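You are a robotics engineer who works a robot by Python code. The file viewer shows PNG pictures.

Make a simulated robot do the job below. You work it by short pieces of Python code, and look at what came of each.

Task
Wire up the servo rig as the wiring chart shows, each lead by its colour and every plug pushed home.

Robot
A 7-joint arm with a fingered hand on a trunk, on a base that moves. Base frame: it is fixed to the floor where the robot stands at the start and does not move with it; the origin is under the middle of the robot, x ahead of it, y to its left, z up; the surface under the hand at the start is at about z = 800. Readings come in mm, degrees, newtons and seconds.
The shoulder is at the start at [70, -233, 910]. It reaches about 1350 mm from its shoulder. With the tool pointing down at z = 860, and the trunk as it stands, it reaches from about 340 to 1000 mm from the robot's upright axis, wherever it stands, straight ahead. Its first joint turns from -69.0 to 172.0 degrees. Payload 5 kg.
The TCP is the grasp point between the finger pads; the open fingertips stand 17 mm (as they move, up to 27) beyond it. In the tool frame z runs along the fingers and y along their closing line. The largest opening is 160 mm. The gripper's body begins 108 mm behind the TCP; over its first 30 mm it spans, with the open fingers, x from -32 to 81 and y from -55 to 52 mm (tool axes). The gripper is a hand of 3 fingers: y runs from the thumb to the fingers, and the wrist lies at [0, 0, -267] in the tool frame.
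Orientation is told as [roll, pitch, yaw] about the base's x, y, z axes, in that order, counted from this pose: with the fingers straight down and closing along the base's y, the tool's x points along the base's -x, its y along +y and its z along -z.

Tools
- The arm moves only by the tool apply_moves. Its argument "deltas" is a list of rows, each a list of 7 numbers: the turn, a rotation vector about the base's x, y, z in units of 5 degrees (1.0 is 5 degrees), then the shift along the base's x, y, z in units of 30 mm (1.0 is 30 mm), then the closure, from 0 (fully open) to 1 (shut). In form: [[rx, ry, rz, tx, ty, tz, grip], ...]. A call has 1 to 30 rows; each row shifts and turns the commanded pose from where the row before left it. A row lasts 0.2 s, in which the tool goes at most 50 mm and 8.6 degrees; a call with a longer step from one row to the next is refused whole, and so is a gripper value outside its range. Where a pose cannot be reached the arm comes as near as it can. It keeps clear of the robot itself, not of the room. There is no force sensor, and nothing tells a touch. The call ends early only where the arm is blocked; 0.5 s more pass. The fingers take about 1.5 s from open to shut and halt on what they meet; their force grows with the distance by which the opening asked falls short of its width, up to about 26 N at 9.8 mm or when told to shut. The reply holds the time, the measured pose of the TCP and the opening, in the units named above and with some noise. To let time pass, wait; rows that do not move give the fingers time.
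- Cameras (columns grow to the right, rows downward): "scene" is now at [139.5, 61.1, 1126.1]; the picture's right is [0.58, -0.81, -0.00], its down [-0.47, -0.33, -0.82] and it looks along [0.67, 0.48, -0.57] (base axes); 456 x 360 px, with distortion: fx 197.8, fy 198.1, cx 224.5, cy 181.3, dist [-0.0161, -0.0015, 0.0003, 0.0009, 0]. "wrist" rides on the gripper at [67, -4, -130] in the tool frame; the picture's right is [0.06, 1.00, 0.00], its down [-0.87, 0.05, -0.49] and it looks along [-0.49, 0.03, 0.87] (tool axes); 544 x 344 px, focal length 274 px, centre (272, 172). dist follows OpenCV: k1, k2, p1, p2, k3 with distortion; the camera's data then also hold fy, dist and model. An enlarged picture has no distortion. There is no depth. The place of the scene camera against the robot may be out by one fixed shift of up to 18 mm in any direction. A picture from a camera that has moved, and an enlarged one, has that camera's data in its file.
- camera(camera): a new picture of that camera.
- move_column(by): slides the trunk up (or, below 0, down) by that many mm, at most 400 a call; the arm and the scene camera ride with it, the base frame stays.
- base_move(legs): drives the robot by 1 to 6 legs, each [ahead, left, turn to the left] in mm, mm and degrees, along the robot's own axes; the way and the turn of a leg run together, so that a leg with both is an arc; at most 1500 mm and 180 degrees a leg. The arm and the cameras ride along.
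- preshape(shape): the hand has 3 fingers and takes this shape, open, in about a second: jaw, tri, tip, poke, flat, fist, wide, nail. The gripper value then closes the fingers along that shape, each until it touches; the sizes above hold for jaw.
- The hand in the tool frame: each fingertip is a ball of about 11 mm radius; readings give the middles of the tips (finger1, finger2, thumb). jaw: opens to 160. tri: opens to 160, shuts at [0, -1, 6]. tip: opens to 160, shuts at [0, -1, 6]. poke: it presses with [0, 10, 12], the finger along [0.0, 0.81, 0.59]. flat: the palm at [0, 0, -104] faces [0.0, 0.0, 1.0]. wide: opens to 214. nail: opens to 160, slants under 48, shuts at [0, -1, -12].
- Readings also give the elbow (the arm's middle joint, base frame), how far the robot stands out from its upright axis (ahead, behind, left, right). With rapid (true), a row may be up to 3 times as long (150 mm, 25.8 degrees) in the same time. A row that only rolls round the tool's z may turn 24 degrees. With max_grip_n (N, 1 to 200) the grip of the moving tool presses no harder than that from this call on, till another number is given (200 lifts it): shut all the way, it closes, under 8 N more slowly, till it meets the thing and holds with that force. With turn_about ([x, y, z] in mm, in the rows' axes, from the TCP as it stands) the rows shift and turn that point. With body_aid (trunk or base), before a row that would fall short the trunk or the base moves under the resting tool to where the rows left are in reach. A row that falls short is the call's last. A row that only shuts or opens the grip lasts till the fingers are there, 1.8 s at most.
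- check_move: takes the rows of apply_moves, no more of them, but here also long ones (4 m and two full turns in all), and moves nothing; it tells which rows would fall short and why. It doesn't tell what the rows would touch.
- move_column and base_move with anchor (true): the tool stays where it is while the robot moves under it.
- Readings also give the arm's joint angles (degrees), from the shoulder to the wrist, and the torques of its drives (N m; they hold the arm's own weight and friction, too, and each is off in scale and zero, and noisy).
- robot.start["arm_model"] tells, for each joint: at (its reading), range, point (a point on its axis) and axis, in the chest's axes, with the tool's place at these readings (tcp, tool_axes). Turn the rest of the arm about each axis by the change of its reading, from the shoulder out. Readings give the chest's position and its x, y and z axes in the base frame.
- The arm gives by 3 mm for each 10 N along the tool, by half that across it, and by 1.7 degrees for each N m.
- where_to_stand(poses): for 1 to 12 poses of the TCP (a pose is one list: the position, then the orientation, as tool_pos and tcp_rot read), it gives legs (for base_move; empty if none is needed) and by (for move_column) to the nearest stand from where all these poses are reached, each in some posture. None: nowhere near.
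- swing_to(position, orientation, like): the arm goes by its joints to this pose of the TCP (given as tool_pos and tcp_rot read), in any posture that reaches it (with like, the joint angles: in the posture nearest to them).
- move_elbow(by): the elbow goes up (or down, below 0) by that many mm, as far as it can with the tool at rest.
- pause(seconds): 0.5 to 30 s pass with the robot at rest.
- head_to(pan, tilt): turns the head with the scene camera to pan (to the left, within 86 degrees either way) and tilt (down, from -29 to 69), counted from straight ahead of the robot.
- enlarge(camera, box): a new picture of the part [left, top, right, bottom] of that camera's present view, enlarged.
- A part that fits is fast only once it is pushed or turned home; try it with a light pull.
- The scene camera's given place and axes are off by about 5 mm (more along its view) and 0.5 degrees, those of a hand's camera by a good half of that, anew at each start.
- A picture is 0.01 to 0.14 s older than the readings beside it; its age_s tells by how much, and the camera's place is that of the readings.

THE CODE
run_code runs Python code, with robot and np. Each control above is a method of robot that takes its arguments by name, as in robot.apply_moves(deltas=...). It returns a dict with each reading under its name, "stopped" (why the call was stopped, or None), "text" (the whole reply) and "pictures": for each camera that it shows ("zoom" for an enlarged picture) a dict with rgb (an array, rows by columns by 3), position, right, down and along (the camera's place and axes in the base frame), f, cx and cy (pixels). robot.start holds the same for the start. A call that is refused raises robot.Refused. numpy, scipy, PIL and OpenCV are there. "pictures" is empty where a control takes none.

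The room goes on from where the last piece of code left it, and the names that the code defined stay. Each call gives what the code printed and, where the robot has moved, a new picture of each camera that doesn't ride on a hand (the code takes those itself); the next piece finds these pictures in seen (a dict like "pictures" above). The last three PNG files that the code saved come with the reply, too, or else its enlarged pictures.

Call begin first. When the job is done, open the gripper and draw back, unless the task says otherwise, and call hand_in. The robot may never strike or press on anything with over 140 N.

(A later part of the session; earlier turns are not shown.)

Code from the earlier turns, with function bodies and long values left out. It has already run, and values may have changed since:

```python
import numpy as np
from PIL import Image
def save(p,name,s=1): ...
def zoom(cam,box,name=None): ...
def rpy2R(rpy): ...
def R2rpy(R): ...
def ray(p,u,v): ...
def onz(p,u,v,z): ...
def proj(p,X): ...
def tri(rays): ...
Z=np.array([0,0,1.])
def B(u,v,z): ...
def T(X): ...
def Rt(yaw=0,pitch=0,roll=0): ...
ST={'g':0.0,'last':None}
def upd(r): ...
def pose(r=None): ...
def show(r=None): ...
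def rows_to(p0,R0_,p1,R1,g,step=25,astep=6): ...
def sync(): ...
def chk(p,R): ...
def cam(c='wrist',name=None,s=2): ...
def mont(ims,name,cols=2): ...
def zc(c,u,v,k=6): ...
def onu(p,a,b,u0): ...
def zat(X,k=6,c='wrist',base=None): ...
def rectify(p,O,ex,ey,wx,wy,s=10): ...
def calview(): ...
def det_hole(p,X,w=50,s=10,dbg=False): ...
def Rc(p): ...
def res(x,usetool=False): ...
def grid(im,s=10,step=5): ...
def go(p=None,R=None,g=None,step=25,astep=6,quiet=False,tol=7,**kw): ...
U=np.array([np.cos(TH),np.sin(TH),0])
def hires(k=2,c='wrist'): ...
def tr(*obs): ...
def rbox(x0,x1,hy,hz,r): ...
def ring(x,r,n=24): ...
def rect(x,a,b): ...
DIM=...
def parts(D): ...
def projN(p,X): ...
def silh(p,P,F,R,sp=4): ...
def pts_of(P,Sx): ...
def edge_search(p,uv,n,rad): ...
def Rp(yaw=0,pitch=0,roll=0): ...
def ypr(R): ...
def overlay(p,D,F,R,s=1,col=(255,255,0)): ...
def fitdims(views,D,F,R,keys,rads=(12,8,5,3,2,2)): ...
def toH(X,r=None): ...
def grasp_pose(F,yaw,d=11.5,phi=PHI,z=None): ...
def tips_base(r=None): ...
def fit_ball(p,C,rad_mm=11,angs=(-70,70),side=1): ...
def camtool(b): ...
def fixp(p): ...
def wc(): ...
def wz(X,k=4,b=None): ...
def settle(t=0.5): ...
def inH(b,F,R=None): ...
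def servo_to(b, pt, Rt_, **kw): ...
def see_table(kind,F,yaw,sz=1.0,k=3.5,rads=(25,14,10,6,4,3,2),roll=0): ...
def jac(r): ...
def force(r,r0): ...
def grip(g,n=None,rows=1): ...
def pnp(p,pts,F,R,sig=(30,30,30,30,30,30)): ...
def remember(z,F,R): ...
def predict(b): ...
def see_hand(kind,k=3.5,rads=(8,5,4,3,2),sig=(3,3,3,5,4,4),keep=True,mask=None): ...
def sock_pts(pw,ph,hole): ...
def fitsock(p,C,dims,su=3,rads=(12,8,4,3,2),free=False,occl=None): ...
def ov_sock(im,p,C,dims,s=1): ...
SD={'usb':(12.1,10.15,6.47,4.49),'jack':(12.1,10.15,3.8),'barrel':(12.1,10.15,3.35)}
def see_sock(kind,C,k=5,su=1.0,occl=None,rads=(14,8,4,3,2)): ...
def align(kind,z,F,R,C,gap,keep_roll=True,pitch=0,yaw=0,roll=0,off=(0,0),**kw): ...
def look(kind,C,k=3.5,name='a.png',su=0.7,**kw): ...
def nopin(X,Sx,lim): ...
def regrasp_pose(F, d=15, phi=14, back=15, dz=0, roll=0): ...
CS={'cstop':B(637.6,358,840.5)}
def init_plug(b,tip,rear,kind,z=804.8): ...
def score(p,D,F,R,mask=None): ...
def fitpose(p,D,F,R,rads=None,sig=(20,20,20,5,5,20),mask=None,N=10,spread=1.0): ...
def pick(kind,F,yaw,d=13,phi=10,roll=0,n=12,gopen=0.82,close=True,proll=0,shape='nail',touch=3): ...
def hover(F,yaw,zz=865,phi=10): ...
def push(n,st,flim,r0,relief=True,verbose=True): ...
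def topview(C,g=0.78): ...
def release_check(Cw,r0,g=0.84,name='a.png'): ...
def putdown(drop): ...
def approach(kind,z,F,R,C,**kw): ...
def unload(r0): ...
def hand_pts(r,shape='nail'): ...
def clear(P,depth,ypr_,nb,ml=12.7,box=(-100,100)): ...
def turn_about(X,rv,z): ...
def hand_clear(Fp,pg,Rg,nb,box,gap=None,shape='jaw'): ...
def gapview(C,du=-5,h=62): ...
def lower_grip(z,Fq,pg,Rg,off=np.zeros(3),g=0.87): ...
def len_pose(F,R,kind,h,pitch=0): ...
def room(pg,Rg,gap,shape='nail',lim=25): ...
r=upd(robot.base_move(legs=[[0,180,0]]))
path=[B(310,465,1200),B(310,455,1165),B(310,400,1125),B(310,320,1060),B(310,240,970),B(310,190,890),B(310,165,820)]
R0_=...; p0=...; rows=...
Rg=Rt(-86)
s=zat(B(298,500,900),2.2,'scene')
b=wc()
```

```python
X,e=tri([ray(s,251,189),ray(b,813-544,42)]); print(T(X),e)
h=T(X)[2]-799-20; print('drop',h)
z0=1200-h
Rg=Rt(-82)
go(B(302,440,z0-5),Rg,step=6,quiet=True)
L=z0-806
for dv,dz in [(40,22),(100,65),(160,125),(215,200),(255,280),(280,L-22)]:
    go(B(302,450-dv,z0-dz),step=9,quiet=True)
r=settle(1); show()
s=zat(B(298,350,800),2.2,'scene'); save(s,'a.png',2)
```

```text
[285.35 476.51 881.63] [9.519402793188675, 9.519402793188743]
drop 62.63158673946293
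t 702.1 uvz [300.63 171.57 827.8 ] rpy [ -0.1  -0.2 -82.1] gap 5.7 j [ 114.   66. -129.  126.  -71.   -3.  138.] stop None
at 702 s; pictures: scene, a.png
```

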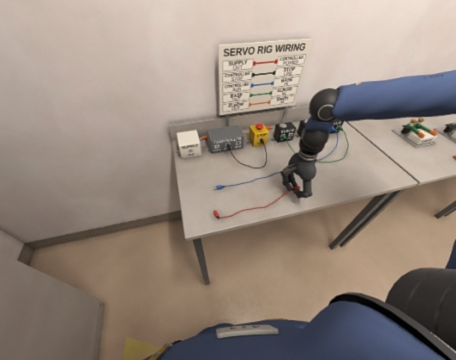

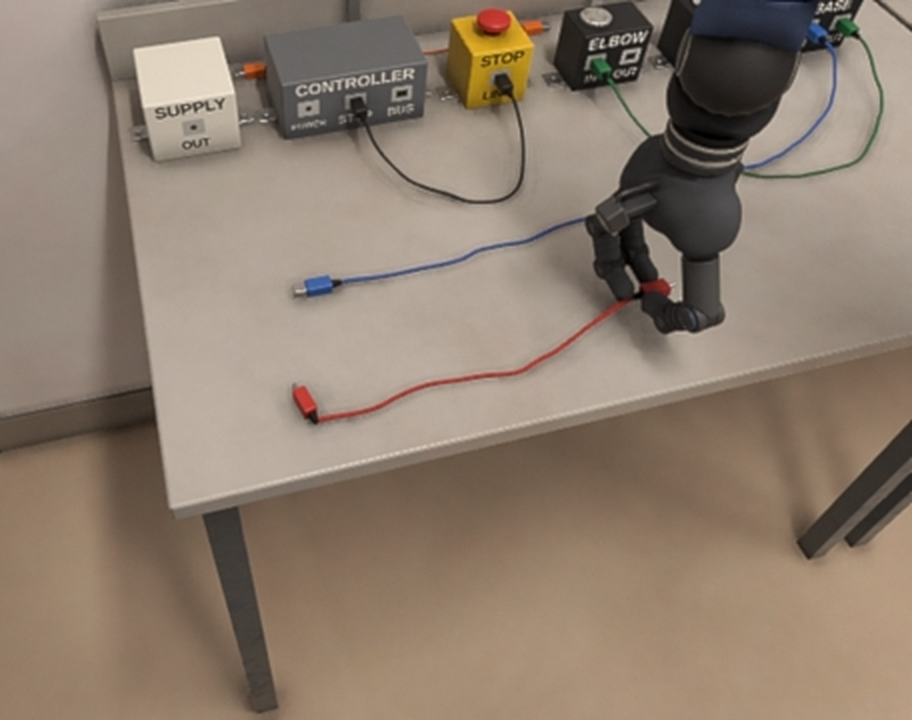

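```python
putdown(24); z,F,R=see_hand('barrel',3.5); Frr=F.copy(); yawrr=ypr(R)[0]
grip(0.8); go(ST['p']+120*Z,step=15,quiet=True); sync()
go(B(430,400,1190),Rt(10),step=35,astep=8,quiet=True)
r=upd(robot.move_column(by=-230)); r=upd(robot.base_move(legs=[[60,-20,0]])); print(r['stopped'],T(list(r['robot x, y, heading'][:2])+[0])); sync(); show()
robot.head_to(pan=-15,tilt=40)
hover(B(416,462,805),92)
b=fixp(hires(2)); save(b,'a.png')
```

```text
down [ 0.32 -0.06  3.02]
plug [301.74 144.41 808.78] [-87.47  -3.94  -6.3 ] q 0.54 inH [26.98 -2.93  9.12] [-5.39 -3.78 -6.3 ]
gap 32.2 [[15.6, 25.5, -13.5], [-14.9, 24.5, -12.9], [0.2, -25.0, -15.0]]
None [-202.31  575.8     0.  ]
t 722.0 uvz [488.02 377.56 958.6 ] rpy [ 0.1 -0.1 10.2] gap 30.6 j [ 140.   34. -124.  111.  -73.   36.   60.] stop None
t 728.5 uvz [419.91 436.67 865.4 ] rpy [  0.1   0.1 102. ] gap 34.6 j [ 138.   31. -127.  124.  -61.   28.  -15.] stop None
at 728 s; pictures: scene, a.png
```

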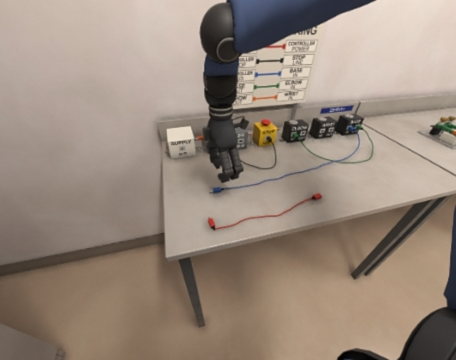

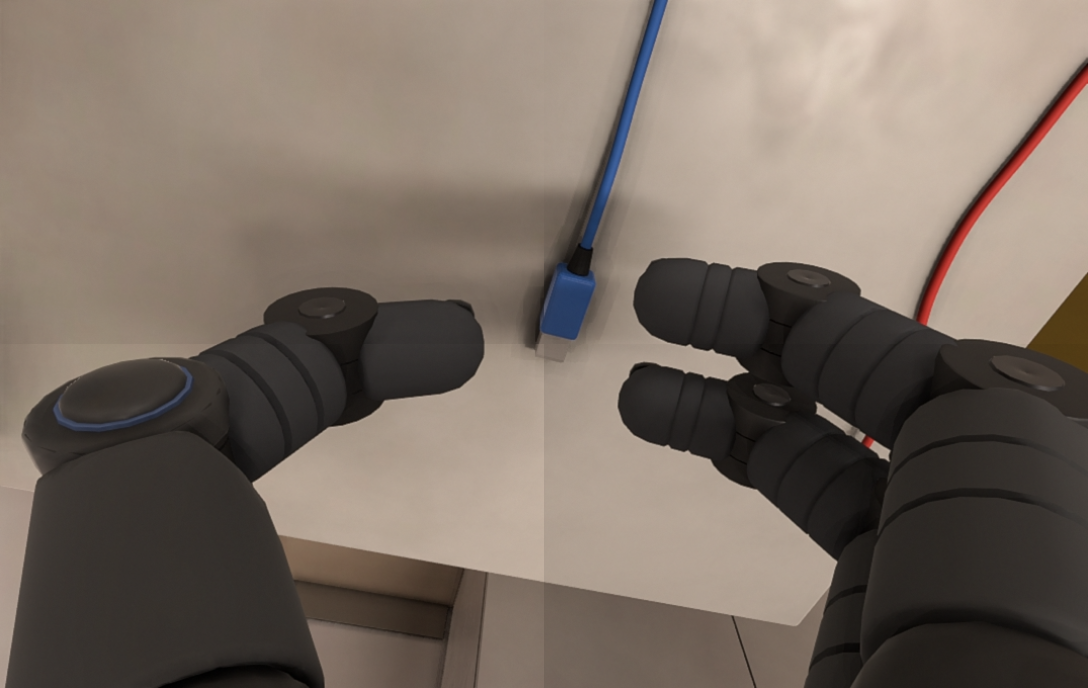

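```python
F,yaw=init_plug(b,(549,358),(586,246),'usb')
z,F,R=pick('usb',F,yaw,roll=1.5,d=14)
go(ST['p']+55*Z,step=5,quiet=True)
go(B(490,350,858),Rt(55),step=10,astep=4,quiet=True)
go(B(555,305,852),Rt(10),step=10,astep=4); r=settle(); print(r['fingertips'])
z,F,R=see_hand('usb',3.5,rads=(14,8,5,3,2),sig=(3,3,2,10,6,6))
b=fixp(hires(2)); Image.fromarray(overlay(b,DIM['usb'],F,R)).save('b.png')
P=hand_pts(ST['last'])
for yp in [(0,2.5,0),(0,2.5,2),(0,4,2),(2,2.5,2)]:
    print(yp,[clear(P,d_,np.array(yp),54.5,box=(-27,140)) for d_ in (0,6,12.7)])
```

```text
len 48.85155747385888 yaw 89.8760526639685
plug [408.84 468.98 804.71] [89.5   1.44 -0.09] q 0.93 inH [ 33.87   4.5  -60.56] [-12.43   1.32  -0.2 ]
plug [408.85 469.03 804.65] [89.65  2.07 -0.3 ] q 0.85 inH [ 25.96  -3.48 -19.43] [-9.81  2.22 -1.69]
plug [410.07 468.86 804.73] [89.81  2.7  -0.13] q 0.86 inH [25.14 -3.83 -0.59] [-9.72  2.95 -1.53]
  F [ 0.29 -0.04  0.34]
  F [0.2  0.11 0.16]
  F [0.53 0.66 1.34]
  F [ 1.51 -0.17  2.56]
  F [ 1.85 -1.66  6.8 ]
plug [408.38 470.04 806.54] [89.84  2.61  0.23] q 0.86 inH [25.23 -3.34  6.76] [-10.04   2.53  -1.06]
gap 9.2 [[14.9, 11.2, -11.5], [-15.0, 13.4, -12.0], [-0.5, -20.0, -14.3]]
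[-1.35  0.17  6.06]
plug [409.29 468.99 807.12] [94.86  2.61 -1.05] q 0.72 inH [25.08 -4.06  7.81] [-5.07  2.58 -2.56]
t 746.9 uvz [554.88 304.42 851.1 ] rpy [ 0.1  0.  10.3] gap 6.8 j [ 131.   38. -129.  105.  -71.   27.   51.] stop None
   err [-0.12 -0.58 -0.9 ] [0.1  0.02 0.3 ]
[[15.7, 10.2, -11.8], [-14.7, 12.2, -11.7], [-0.5, -17.5, -14.2]]
plug [581.29 304.51 858.14] [ 2.4   2.86 -1.96] q 0.68 inH [25.71 -4.52  6.93] [-7.96  2.82 -2.2 ]
(0, 2.5, 0) [array([ 0.8,  6.4, 14.7]), array([0.8, 6.5, 8.7]), array([0.8, 8. , 2. ])]
(0, 2.5, 2) [array([ 2.1,  7.5, 14.6]), array([2.1, 7.8, 8.6]), array([2.1, 9.6, 1.9])]
(0, 4, 2) [array([ 2.5,  8. , 14.2]), array([2.5, 8.6, 8.2]), array([ 2.5, 10.3,  1.5])]
(2, 2.5, 2) [array([ 2.5,  8.2, 15.6]), array([2.5, 8.4, 9.6]), array([2.5, 9.9, 2.9])]
at 748 s; pictures: scene, a.png, b.png
```

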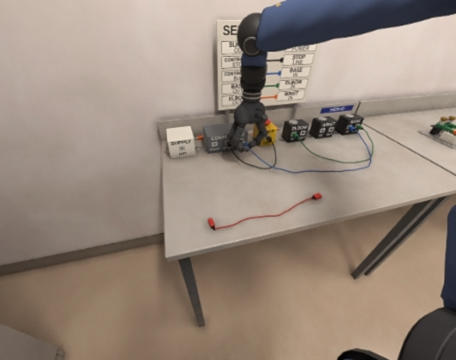

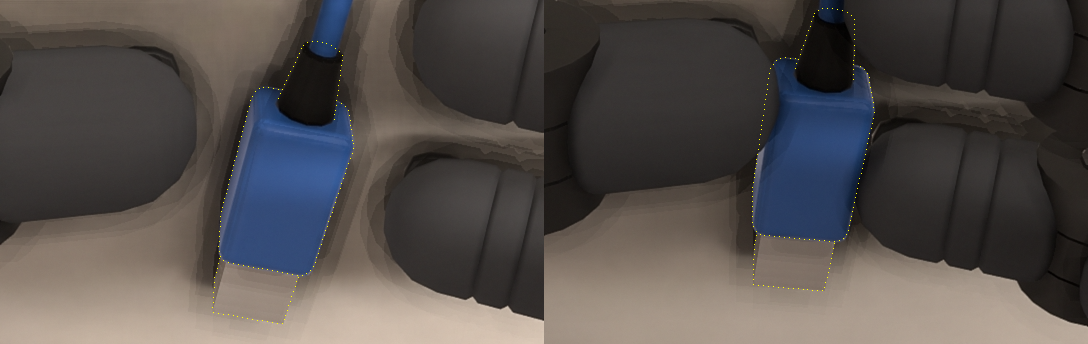

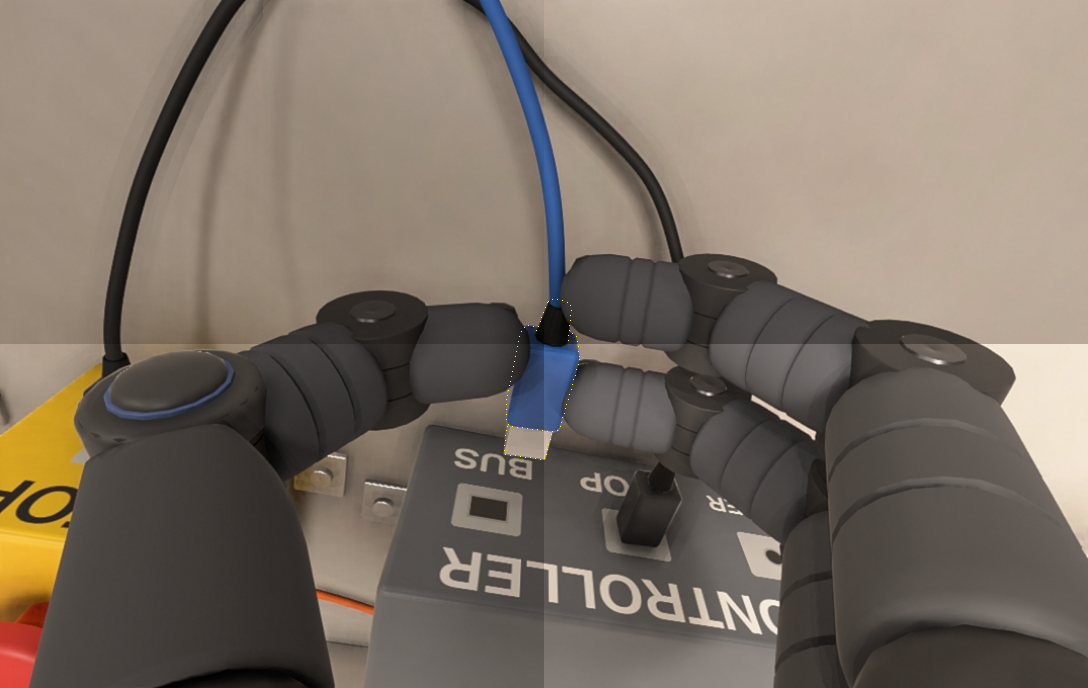

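```python
C=onu(b,487,510,638.5); zs,C=see_sock('usb',C,su=10)
align('usb',z,F,R,C,5,keep_roll=False,pitch=3,roll=1.8,yaw=0,off=(0,10),quiet=True); r0=settle()
go(ST['p']-10*Z,step=3,quiet=True); r=settle(); print(force(r,r0))
z,F,R,C=look('usb',C,su=10,k=4); e=T(F+R[:,0]*12.7-C); Cw=C.copy()
if np.abs(e[1:]).max()<2:
    go(ST['p']+B(-e[0]-2,-e[1],-e[2]),quiet=True); r0=settle(); print(T(camtool(wc())[0]))
    hit=push(6,1.5,8,r0)
    z,F,R,C=look('usb',Cw,su=1,k=4,mask=lambda X,Sx:X[:,0]<3,name='b.png')
```

```text
sock [638.04 301.75 839.53] q 0.88
[-0.14 -0.35  0.33]
plug [618.88 303.15 841.09] [-0.65  3.05  1.46] q 0.63 inH [25.67 -4.74  6.54] [-8.3   2.95 -2.36]
sock [637.1  302.74 840.19] q 0.61 | tip-sock [-5.54  0.26  0.23] F-sock [-18.22   0.41   0.9 ]
[597.99 304.59 835.03]
  F [-1.14 -1.16  0.88] tcp [598.4  304.53 834.57] 4.6
  F [-1.75 -0.34  0.11] tcp [598.86 304.76 834.56] 4.6
  F [-2.5   1.09  1.16] tcp [601.02 304.58 835.05] 4.7
  F [-4.1  -0.96  1.51] tcp [601.85 304.24 835.72] 4.7
  F [-5.04  0.45  1.33] tcp [602.7  304.03 834.49] 4.7
  F [-4.98 -0.86  1.27] tcp [603.63 304.25 835.21] 4.6
plug [629.62 302.41 840.85] [-0.06  2.87  2.19] q 0.45 inH [25.58 -4.84  5.72] [-7.81  2.94 -1.82]
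sock [637.08 302.43 840.14] q 0.52 | tip-sock [ 5.22 -0.03  0.07] F-sock [-7.46 -0.01  0.71]
at 759 s; pictures: scene, a.png, b.png
```

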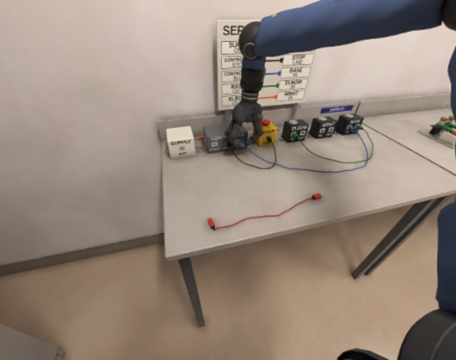

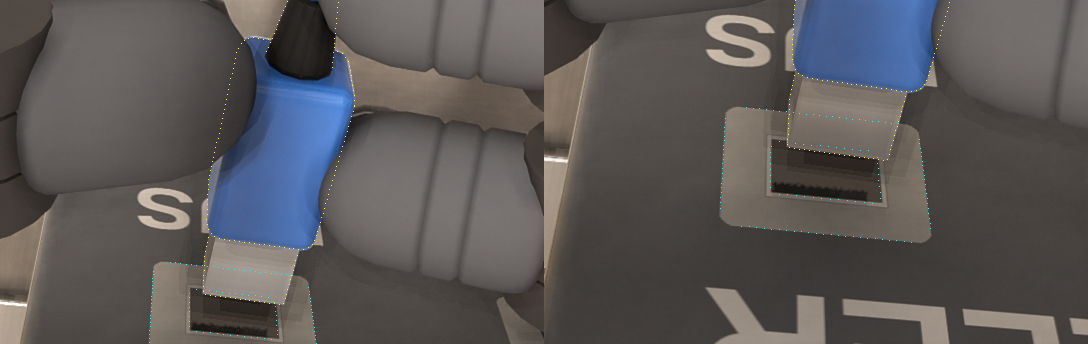

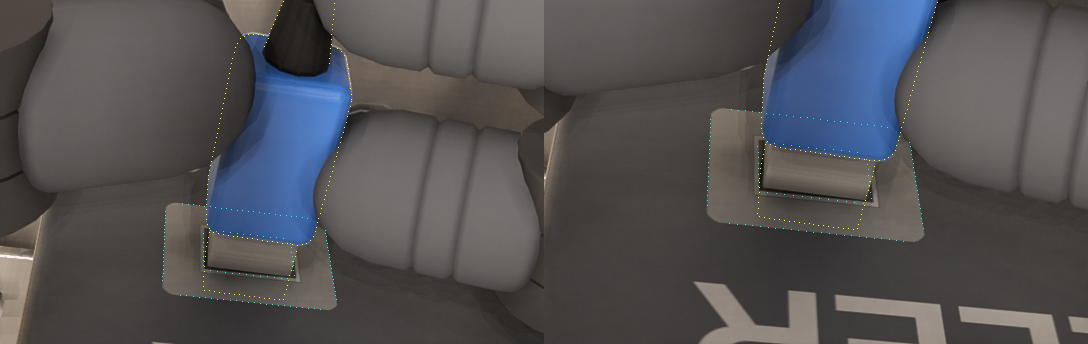

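```python
grip(1.0,18,2)
hit=push(14,1.3,23,r0)
z,F,R=see_hand('usb',4,mask=lambda X,Sx:X[:,0]<0.1); print(T(F-Cw))
mont([overlay(z,DIM['usb'],F,R,2)],'b.png',1)
```

```text
gap 4.5 [[15.7, 9.1, -12.2], [-15.2, 12.4, -10.8], [0.7, -17.9, -12.5]]
  F [-7.42 -2.24  3.08] tcp [604.26 304.12 834.93] 4.2
  F [-9.3  -1.83  1.27] tcp [605.99 304.52 835.67] 4.2
  F [-12.12  -0.64   1.05] tcp [607.26 303.2  835.35] 4.1
  F [-13.57  -1.23   1.45] tcp [607.72 303.28 835.37] 4.1
  F [-11.6   -0.44   0.92] tcp [610.81 302.36 836.54] 4.1
  F [-12.16  -1.22   0.51] tcp [609.2  304.43 835.45] 4.4
  F [-10.91  -0.93   0.9 ] tcp [611.65 304.04 834.74] 4.4
  F [-15.7   -0.6    0.56] tcp [611.88 303.99 834.67] 4.4
  F [-20.1    0.     1.37] tcp [612.12 303.95 834.7 ] 4.4
  F [-24.15   0.55   1.86] tcp [613.53 303.3  835.01] 4.4
plug [638.68 302.03 840.66] [0.86 2.3  2.03] q 0.4 inH [24.83 -4.19  5.66] [-6.85  2.48 -1.85]
[ 1.58 -0.72  0.46]
at 768 s; pictures: scene, b.png
```

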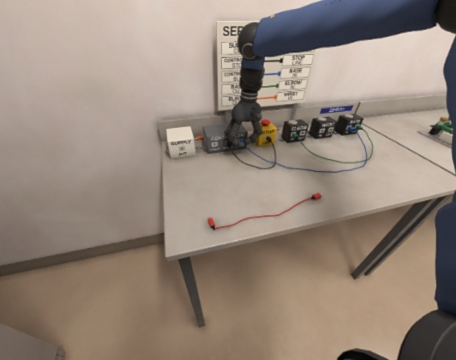

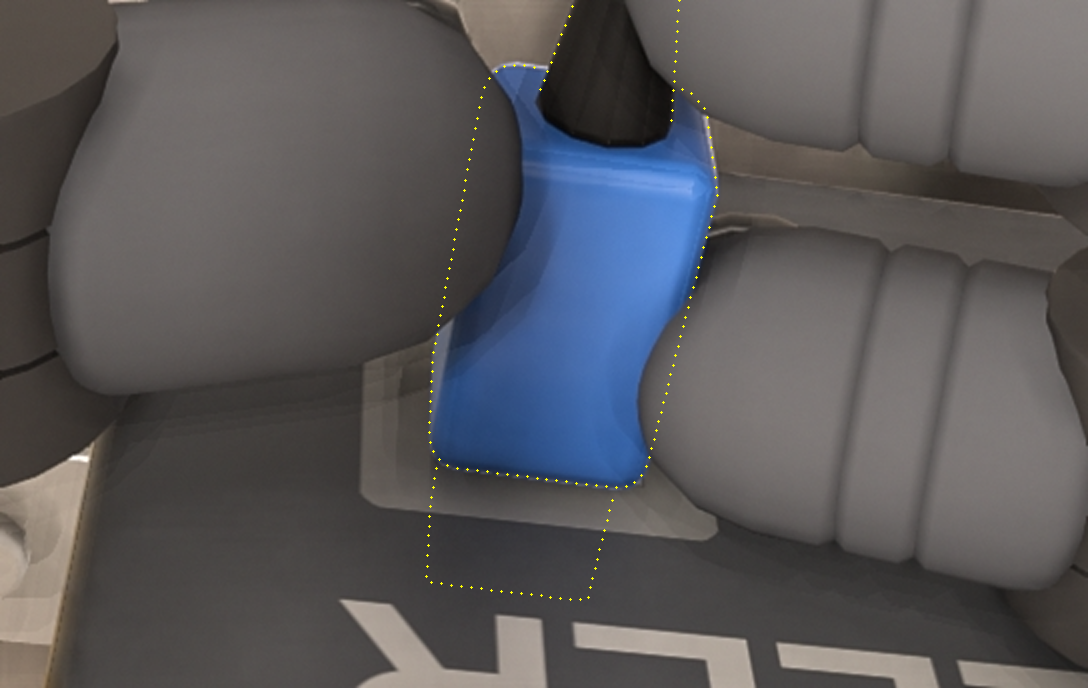

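```python
CS['bus']=Cw+0.7*U
unload(r0); grip(0.885,8); sync()
go(ST['p']+B(0,0,3),quiet=True); grip(0.86); go(ST['p']+B(0,0,15),step=4,quiet=True); go(ST['p']+B(-6,0,70),step=10,quiet=True)
a1=gapview(CS['bus'],h=95); a2=gapview(CS['cstop'],h=95)
mont([a1[1],a2[1]],'a.png')
go(B(480,450,940),Rt(),g=0.78,step=35,quiet=True)
X=onz(seen['scene'],211,222,805); print(T(X))
hover(X+10*U,0)
b=fixp(hires(2)); save(b,'b.png')
```

```text
unloaded [-1.64 -0.75 -1.16]
gap 19.9 [[14.7, 19.4, -12.0], [-15.0, 22.3, -12.6], [-0.3, -20.6, -13.5]]
gap 22.5 [[15.3, 22.0, -12.6], [-14.8, 21.9, -12.0], [0.1, -23.3, -12.7]]
cam [ -3.41   0.35 213.14]
cam [ -4.29  -1.36 212.53]
[287.71 495.7  805.  ]
t 787.6 uvz [274.39 492.4  862.7 ] rpy [-0.3  0.2  9.9] gap 33.2 j [ 134.   31. -110.  140.  -64.   27.   99.] stop None
at 788 s; pictures: scene, a.png, b.png
```

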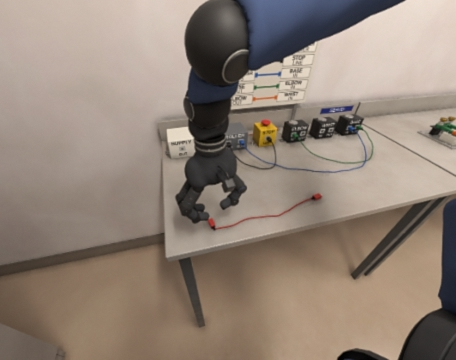

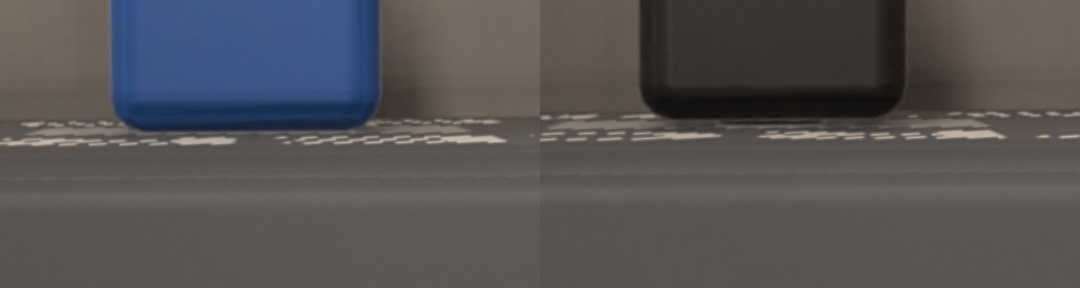

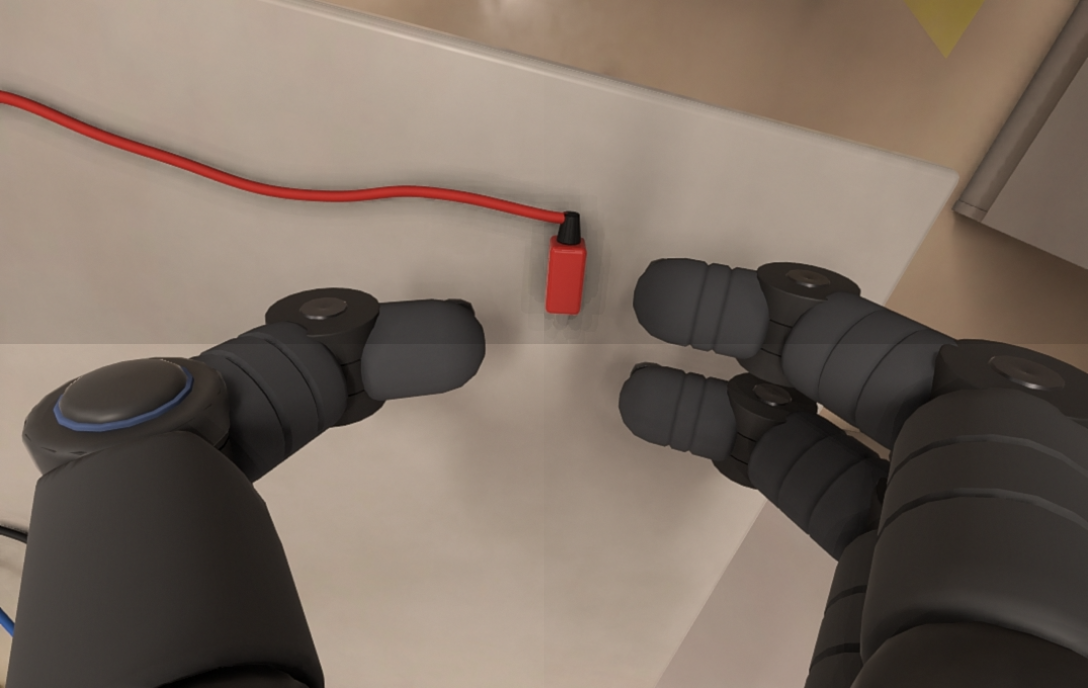

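```python
F,yaw=init_plug(b,(564,330),(571,215),'barrel')
z=wz(F-18*U,4); ims=[]
for ro in (0,90):
    F1,R1,q=fitpose(z,DIM['barrel'],F+Z*(ro/90),Rp(yaw,0,ro),sig=(20,20,2,2,1,20),rads=(8,4,3,2));print(ro,T(F1),ypr(R1),q,score(z,DIM['barrel'],F1,R1));ims.append(overlay(z,DIM['barrel'],F1,R1))
mont(ims,'a.png'); save(wz(F-30*U,6),'b.png',2)
```

```text
len 45.156480298997664 yaw 11.352653020051475
0 [294.8  500.12 807.28] [ 9.37 -0.12  0.47] 0.3915094339622642 0.5196200151453231
90 [294.96 501.36 805.42] [ 9.29  0.24 90.85] 0.9310344827586207 0.9854791519772168
at 788 s; pictures: a.png, b.png
```

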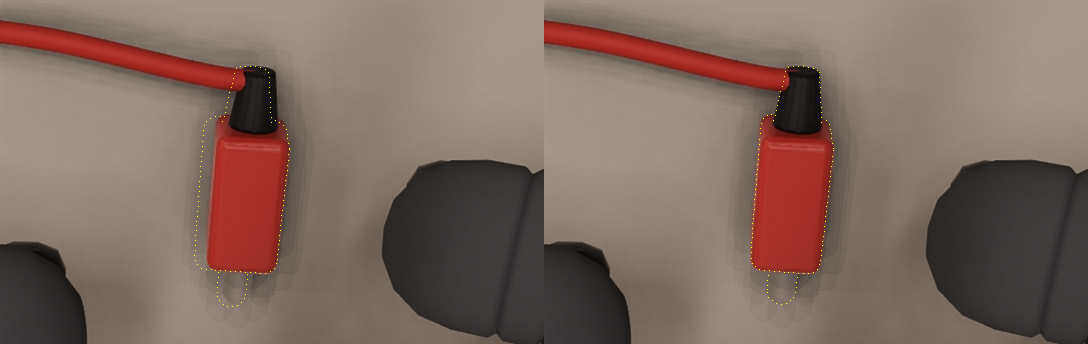

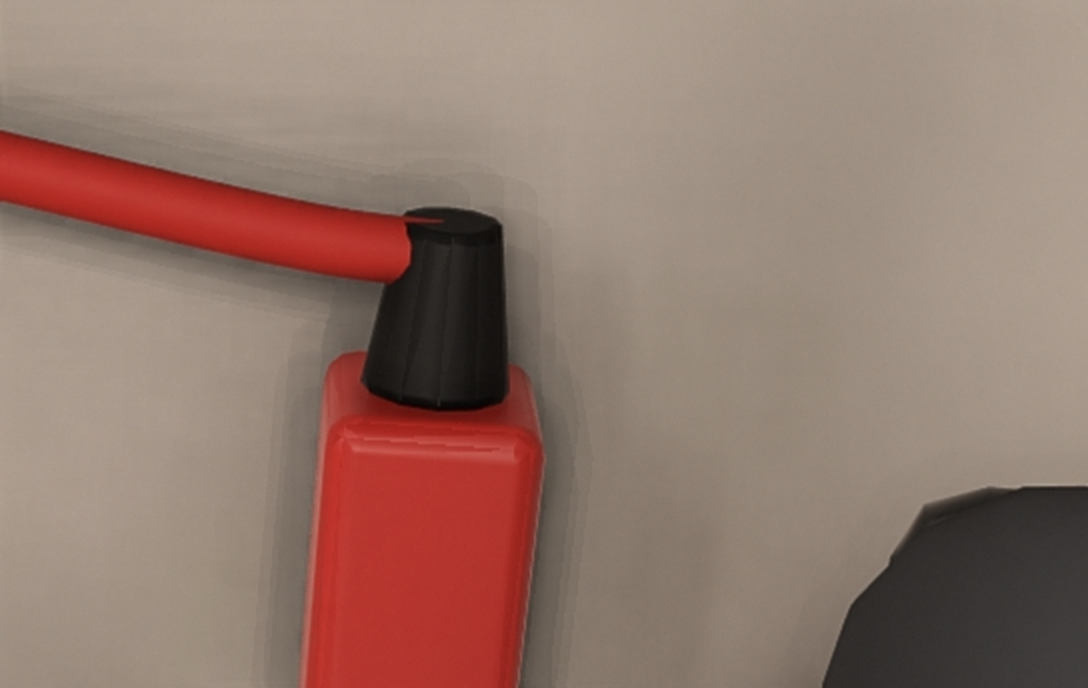

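```python
DIM['barrelS']=dict(DIM['barrel'],hy=6.37,hz=7.5); SD['barrelS']=SD['barrel']
z,F,R=pick('barrelS',F1,9.3,d=14,phi=9,gopen=0.83)
go(ST['p']+35*Z,step=5,quiet=True)
go(B(560,548,838),Rt(9),step=10,astep=4); r=settle(); print(r['fingertips'])
z,F,R=see_hand('barrelS',3.5,rads=(14,8,5,3,2),sig=(3,3,2,10,6,6))
b=fixp(hires(2)); Image.fromarray(overlay(b,DIM['barrelS'],F,R)).save('b.png')
```

```text
plug [295.   501.38 805.35] [9.3  0.04 0.65] q 0.94 inH [ 22.46   5.54 -57.86] [-0.55 -0.05  1.  ]
plug [296.17 501.42 806.89] [ 9.05 -0.01 -0.76] q 0.96 inH [ 25.97  -4.16 -19.49] [-9.3  -0.14 -1.01]
plug [294.81 501.64 806.41] [ 9.16  0.82 -0.67] q 0.96 inH [26.16 -3.41  0.16] [-9.2   0.9  -0.36]
  F [-0.03 -0.14 -0.35]
  F [ 0.23 -0.12 -0.25]
  F [-0.23 -0.57 -1.11]
  F [-0.03 -0.01 -0.81]
  F [0.62 0.2  1.22]
  F [-0.3  -1.42  3.62]
plug [295.08 502.42 806.29] [ 8.97  0.55 -0.48] q 0.96 inH [26.37 -2.01  7.28] [-8.85  0.85 -0.62]
gap 7.5 [[14.6, 11.8, -12.0], [-15.2, 12.0, -12.4], [-0.2, -17.7, -14.8]]
[-0.43  0.5   2.42]
plug [295.77 498.09 806.14] [ 5.37 -0.08 -1.09] q 0.64 inH [25.54 -5.33  8.72] [-12.46   0.21  -1.23]
t 808.0 uvz [560.87 550.46 837.9 ] rpy [ 0.  -0.1  9.3] gap 5.2 j [ 125.   18. -120.  101.  -66.   29.   71.] stop None
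   err [ 0.87  2.46 -0.1 ] [ 0.02 -0.1   0.3 ]
[[14.8, 11.2, -12.1], [-15.2, 12.0, -12.4], [0.2, -17.1, -13.0]]
plug [587.69 549.77 845.3 ] [-3.15 -0.26 -2.23] q 0.67 inH [26.31 -5.41  7.23] [-12.35  -0.15  -2.19]
at 809 s; pictures: scene, a.png, b.png
```

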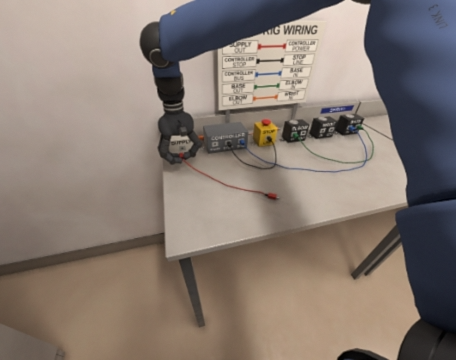

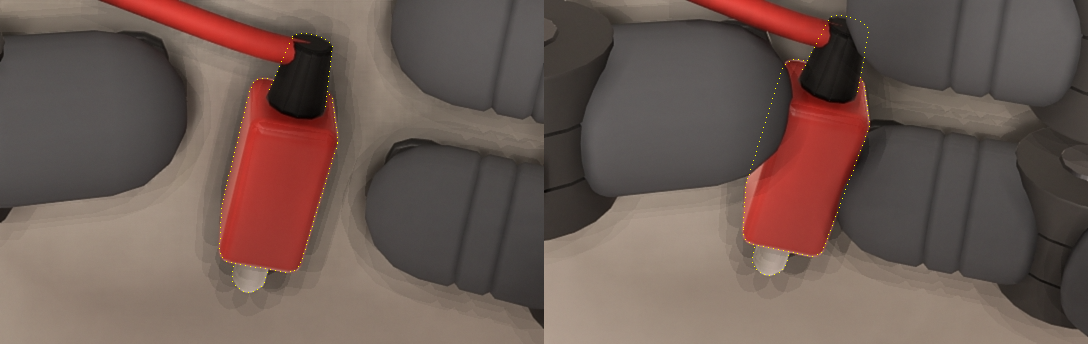

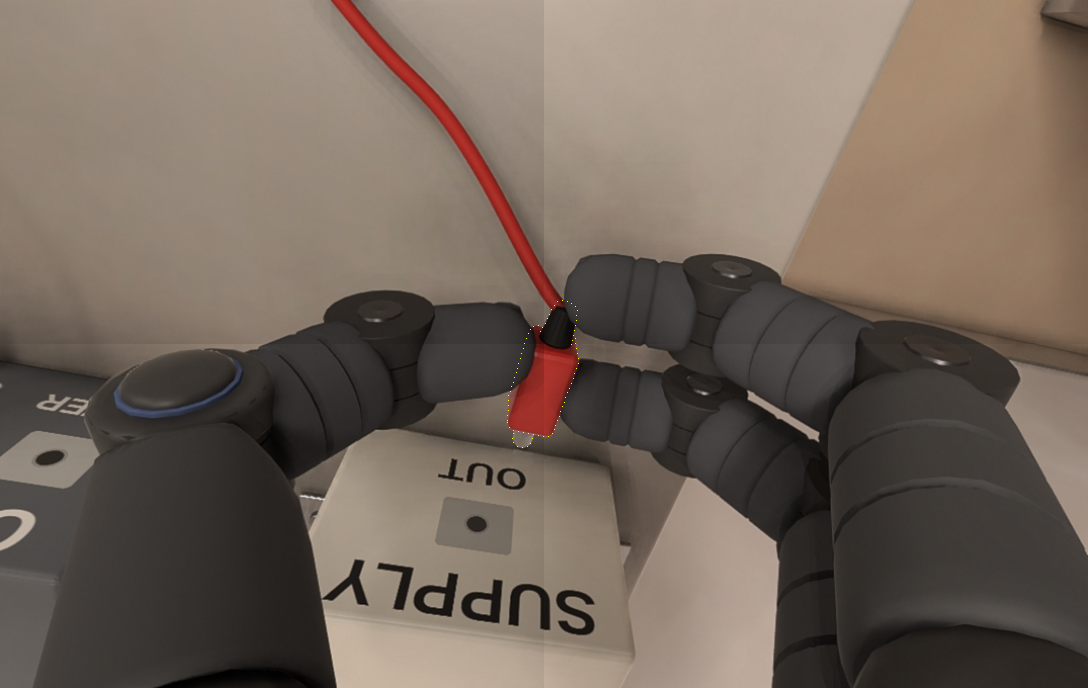

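```python
P=hand_pts(ST['last'])
for yp in [(0,0,-2),(-2,-1.5,-2)]:
    print(yp,[clear(P,d_,np.array(yp),200,ml=9.33,box=(-51,51))[2] for d_ in (0,9.33)])
z,F,R,C,e=approach('barrelS',z,F,R,onu(b,476,524,637.5),keep_roll=True,pitch=-1,yaw=-1.5)
Cw=C.copy()
if np.abs(e[1:]).max()<1.5:
    go(ST['p']+B(-e[0]-2,-e[1],-e[2]),quiet=True); r0=settle(); print(T(camtool(wc())[0]))
    hit=push(5,1.4,8,r0)
    z,F,R,C=look('barrelS',Cw,su=1,k=4,mask=lambda X,Sx:X[:,0]<1,name='b.png')
```

```text
(0, 0, -2) [np.float64(9.9), np.float64(0.5)]
(-2, -1.5, -2) [np.float64(12.2), np.float64(2.9)]
sock [637.58 542.68 840.03] q 0.85
t 810.4 uvz [594.45 540.21 832.  ] rpy [-0.2 -0.8 10.8] gap 5.2 j [ 124.   18. -122.   96.  -66.   29.   66.] stop None
   err [-2.18 -0.17 -0.23] [-0.01 -0.09  0.15]
plug [622.25 542.01 840.13] [-1.61 -0.77 -2.45] q 0.62 inH [26.3  -5.42  7.24] [-12.38   0.02  -2.52]
sock [636.55 543.35 840.37] q 0.44 | tip-sock [-4.97 -1.6  -0.11] F-sock [-14.3   -1.34  -0.24]
at 811 s; pictures: scene, a.png
```

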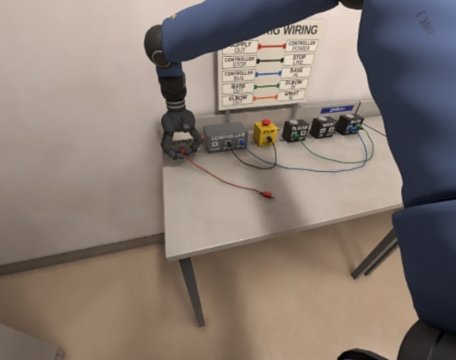

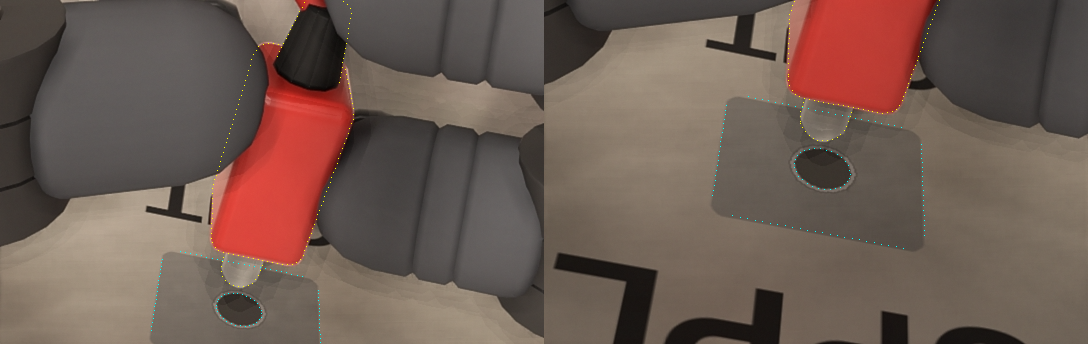

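```python
go(ST['p']+B(2,-e[1],-e[2]),quiet=True); r0=settle()
z,F,R,C=look('barrelS',Cw,su=3,k=4); e=T(F+R[:,0]*9.33-C); Cw=C.copy()
if np.abs(e[1:]).max()<1.2:
    go(ST['p']+B(-e[0]-1.5,-e[1],-e[2]),quiet=True); r0=settle(); print(T(camtool(wc())[0]))
    hit=push(5,1.3,8,r0)
    z,F,R,C=look('barrelS',Cw,su=1,k=4,mask=lambda X,Sx:X[:,0]<1,name='b.png')
```

```text
plug [625.41 542.63 840.45] [-1.62 -0.76 -2.49] q 0.62 inH [26.2  -5.43  7.44] [-12.33   0.24  -2.5 ]
sock [638.08 541.46 840.52] q 0.7 | tip-sock [-3.34  0.91  0.05] F-sock [-12.67   1.17  -0.07]
[599.82 543.85 832.83]
  F [-0.99 -0.29  0.8 ] tcp [601.55 543.84 831.2 ] 5.2
  F [-2.04 -0.72  1.7 ] tcp [602.04 542.21 832.01] 4.7
  F [-3.41 -0.87  1.49] tcp [603.49 544.09 831.95] 4.7
  F [-5.17 -0.71  1.71] tcp [604.72 542.53 831.03] 4.7
  F [-5.75 -0.54  0.97] tcp [604.72 542.6  832.47] 4.6
plug [630.96 542.17 840.61] [-1.64 -0.74 -2.21] q 0.56 inH [25.83 -5.31  7.72] [-12.31   0.19  -2.23]
sock [637.48 542.02 840.39] q 0.58 | tip-sock [ 2.8  -0.12  0.34] F-sock [-6.53  0.15  0.22]
at 818 s; pictures: scene, a.png, b.png
```

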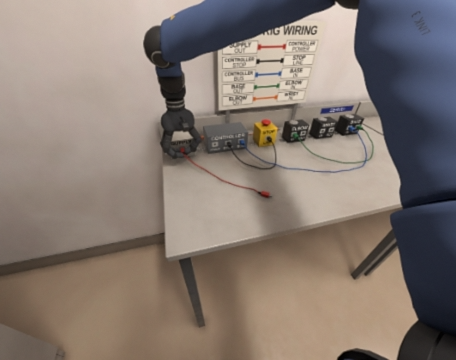

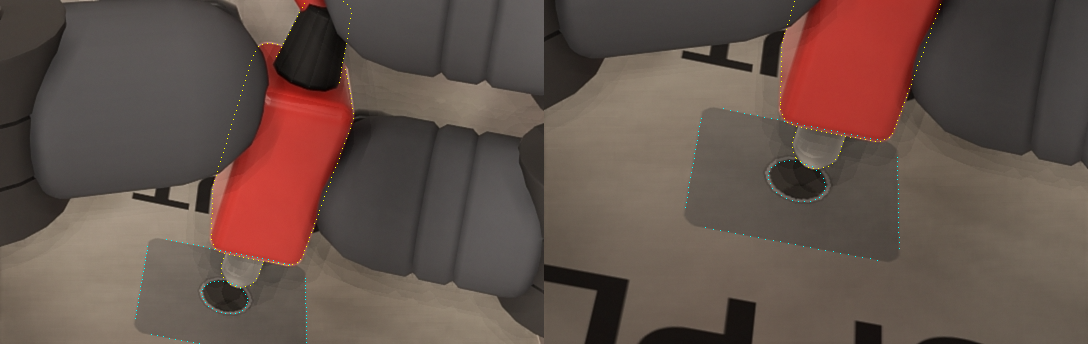

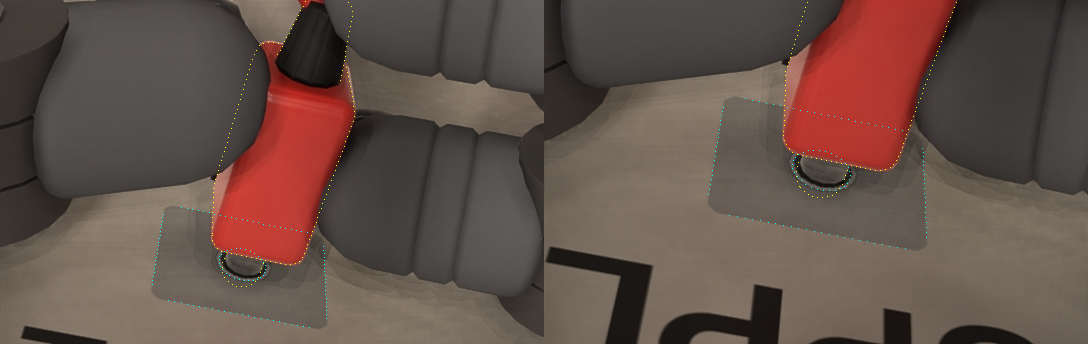

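```python
grip(1.0,20,2)
hit=push(14,1.3,24,r0)
z,F,R=see_hand('barrelS',4,mask=lambda X,Sx:X[:,0]<0.1); print(T(F-Cw))
mont([overlay(z,DIM['barrelS'],F,R,2)],'b.png',1)
CS['sup']=Cw
unload(r0); grip(0.86,8); sync()
go(ST['p']+B(0,0,15),step=4,quiet=True); go(ST['p']+B(-6,0,70),step=10,quiet=True)
a1=gapview(CS['sup'],h=95); mont([a1[1]],'a.png',1)
go(B(450,350,940),Rt(-30),g=0.78,step=35,quiet=True)
```

```text
gap 4.0 [[14.8, 11.2, -12.1], [-15.9, 12.1, -12.3], [-0.1, -15.5, -13.4]]
  F [-8.8  -2.16  0.25] tcp [605.35 543.01 831.69] 3.4
  F [-10.49  -2.6   -0.26] tcp [606.38 544.59 832.02] 3.5
  F [-8.75 -0.87 -0.21] tcp [608.69 542.14 832.14] 3.6
  F [-8.09 -0.8  -0.22] tcp [609.49 542.24 832.86] 3.5
  F [-12.55  -2.     2.08] tcp [609.97 542.19 832.59] 3.1
  F [-16.52  -2.09   1.27] tcp [610.3  541.27 832.62] 3.2
  F [-17.54  -2.02   0.5 ] tcp [610.44 541.21 832.79] 3.2
  F [-20.6   -1.38   2.7 ] tcp [610.62 541.19 832.74] 3.4
  F [-23.42  -1.13   2.26] tcp [610.74 541.77 833.38] 3.4
  F [-28.16  -2.98   2.17] tcp [611.18 541.95 833.68] 3.4
plug [636.16 542.23 840.58] [ 0.34  1.57 -2.07] q 0.52 inH [24.69 -4.39  6.51] [-10.34   2.47  -1.9 ]
[-1.92  0.76  0.06]
unloaded [-3.07 -1.38  0.73]
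gap 22.7 [[15.5, 21.8, -11.9], [-15.0, 21.9, -12.3], [-0.6, -23.2, -12.8]]
cam [ -4.65  -0.11 215.28]
at 841 s; pictures: scene, b.png, a.png
```

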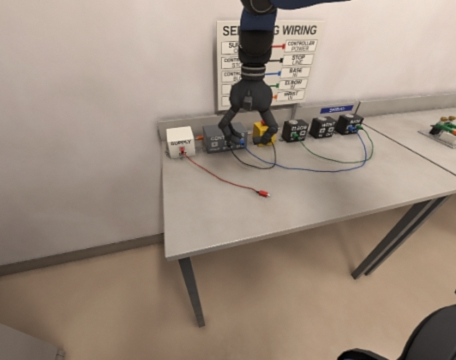

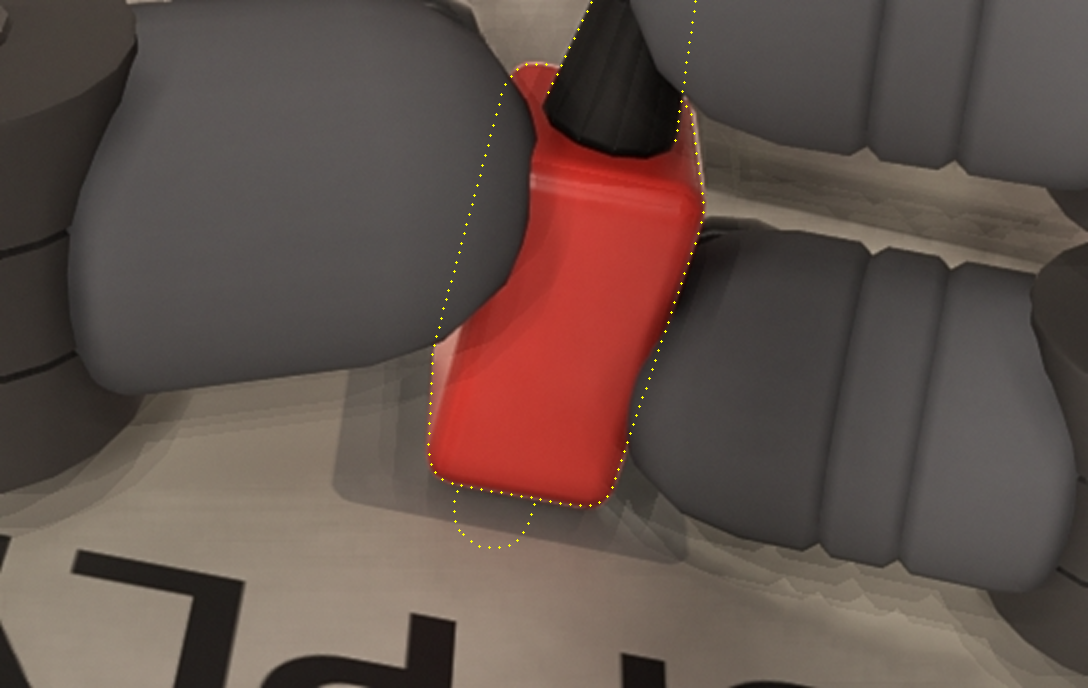

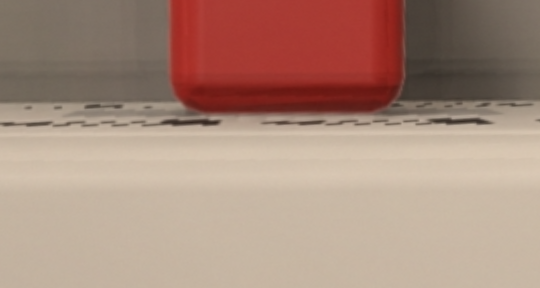

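```python
sc=seen['scene']; X=onz(sc,262,193,805); print(T(X))
go(X+B(-20,0,110),Rt(-45),step=30,quiet=True); settle()
b=fixp(hires(2)); save(b,'a.png'); show()
```

```text
[358.47 316.98 805.  ]
t 842.5 uvz [338.86 315.92 915.3 ] rpy [  0.1   0.3 -45. ] gap 32.7 j [ 143.   49. -121.  133.  -76.   32.  124.] stop None
at 842 s; pictures: scene, a.png
```

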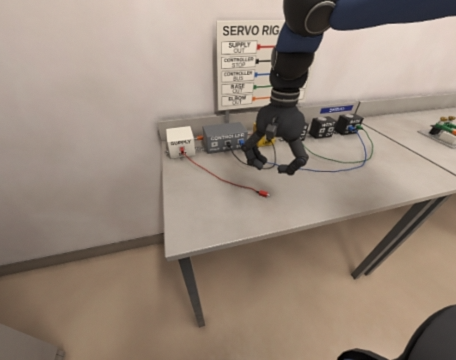

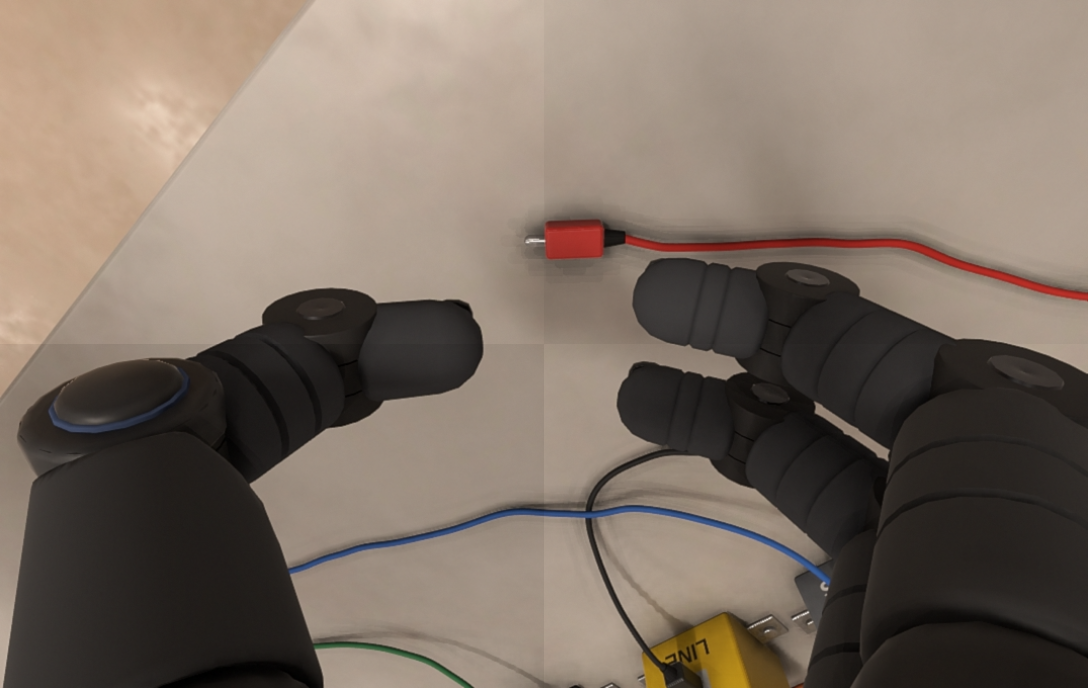

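```python
Fq,yq=init_plug(b,(523,241),(625,237),'barrel'); print(T(Fq))
go(B(330,300,960),Rt(-45),quiet=True)
r=upd(robot.base_move(legs=[[40,262,0],[0,0,-15]])); print(r['stopped'],T(list(r['robot x, y, heading'][:2])+[0]),r['robot x, y, heading'][2]-18.6); sync(); show()
robot.head_to(pan=-20,tilt=38)
pg,Rg=grasp_pose(Fq,yq,13,10); pg[2]=865
print(chk(pg,Rg)); pg[2]=798; print(chk(pg,Rg))
```

```text
len 46.195720624702346 yaw -129.1422837394311
[348.64 306.52 804.8 ]
None [-162.25  836.23    0.  ] -15.200000000000001
t 846.8 uvz [278.03 429.87 959.2 ] rpy [  0.1   0.3 -60.1] gap 32.7 j [ 150.   49. -124.  132.  -77.   37.  120.] stop None
every row is in reach
fingertips at the last pose, as now bent (base frame): [[269.0, 435.0, 878.0], [264.0, 406.0, 878.0], [210.0, 431.0, 879.0]]
every row is in reach
fingertips at the last pose, as now bent (base frame): [[269.0, 435.0, 811.0], [264.0, 406.0, 811.0], [210.0, 431.0, 812.0]]
at 848 s; pictures: scene
```

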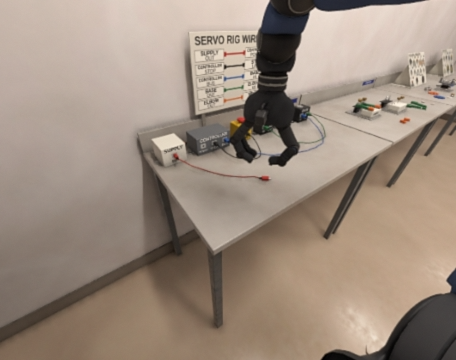

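```python
hover(Fq,yq)
z,F,R=pick('barrel',Fq,yq,d=14)
go(ST['p']+40*Z,step=5,quiet=True)
go(B(470,365,852),Rt(-65),step=9,astep=4,quiet=True)
go(B(555,414,852),Rt(10),step=8,astep=4); r=settle(); print(r['fingertips'])
z,F,R=see_hand('barrel',3.5,rads=(14,8,5,3,2),sig=(3,3,2,10,6,6))
b=fixp(hires(2)); Image.fromarray(overlay(b,DIM['barrel'],F,R)).save('b.png')
P=hand_pts(ST['last'])
for yp in [(0,0,0),(0,0,-8),(0,0,-12),(-1.5,-1,-10)]:
    print(yp,[clear(P,d_,np.array(yp),-54.5,ml=9.33,box=(-140,34)) for d_ in (0,9.33)])
```

```text
t 852.6 uvz [363.15 327.58 865.5 ] rpy [   0.     0.2 -118.9] gap 32.7 j [ 142.   50. -135.  120.  -73.   25.  165.] stop None
plug [347.14 305.3  803.76] [-129.15    0.71    0.83] q 0.73 inH [ 27.99  -3.83 -59.89] [-10.3    0.5    0.92]
plug [347.97 305.43 804.47] [-129.1     0.73    0.59] q 0.83 inH [ 26.51  -2.11 -18.68] [-9.87  1.08  0.6 ]
plug [346.7  304.34 805.1 ] [-129.21    0.13    0.16] q 0.81 inH [24.84 -4.48 -2.1 ] [-9.97  0.38  0.19]
  F [-0.3  -0.06  1.66]
  F [-0.13 -0.14  1.35]
  F [-0.51  0.01  2.83]
  F [-0.26 -0.44  2.04]
  F [-1.19 -1.13  5.41]
plug [347.49 304.03 805.84] [-129.24   -0.11    0.12] q 0.84 inH [25.92 -2.37  6.35] [-10.02  -0.35   0.26]
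gap 9.1 [[15.0, 12.1, -11.3], [-15.3, 14.8, -11.9], [0.1, -19.6, -13.2]]
[ 0.89 -0.89  5.84]
plug [346.2  304.86 805.26] [-124.07    2.6    -0.22] q 0.64 inH [26.07 -3.3   7.14] [-4.65  2.23 -0.19]
t 873.0 uvz [552.95 415.32 850.9 ] rpy [ 0.3 -0.1  9.8] gap 5.8 j [ 129.   31. -130.   99.  -67.   30.   38.] stop None
   err [-2.05  1.32 -1.1 ] [ 0.31 -0.05 -0.2 ]
[[15.3, 9.2, -10.8], [-15.2, 15.1, -12.1], [-0.3, -16.7, -12.6]]
plug [580.82 416.98 858.76] [ 5.81 -0.51 -5.14] q 0.68 inH [27.09 -2.2   6.98] [-3.87 -0.37 -5.35]
(0, 0, 0) [array([-3.2,  0.2, 10.5]), array([-3.6, -0.2,  1.1])]
(0, 0, -8) [array([ 0.1,  4.6, 10.5]), array([-0.8,  4.1,  1.1])]
(0, 0, -12) [array([ 2.7,  7.4, 10.5]), array([2.2, 6.7, 1.1])]
(-1.5, -1, -10) [array([1.7, 6.4, 9.8]), array([0.8, 5.4, 0.4])]
at 873 s; pictures: scene, a.png, b.png
```

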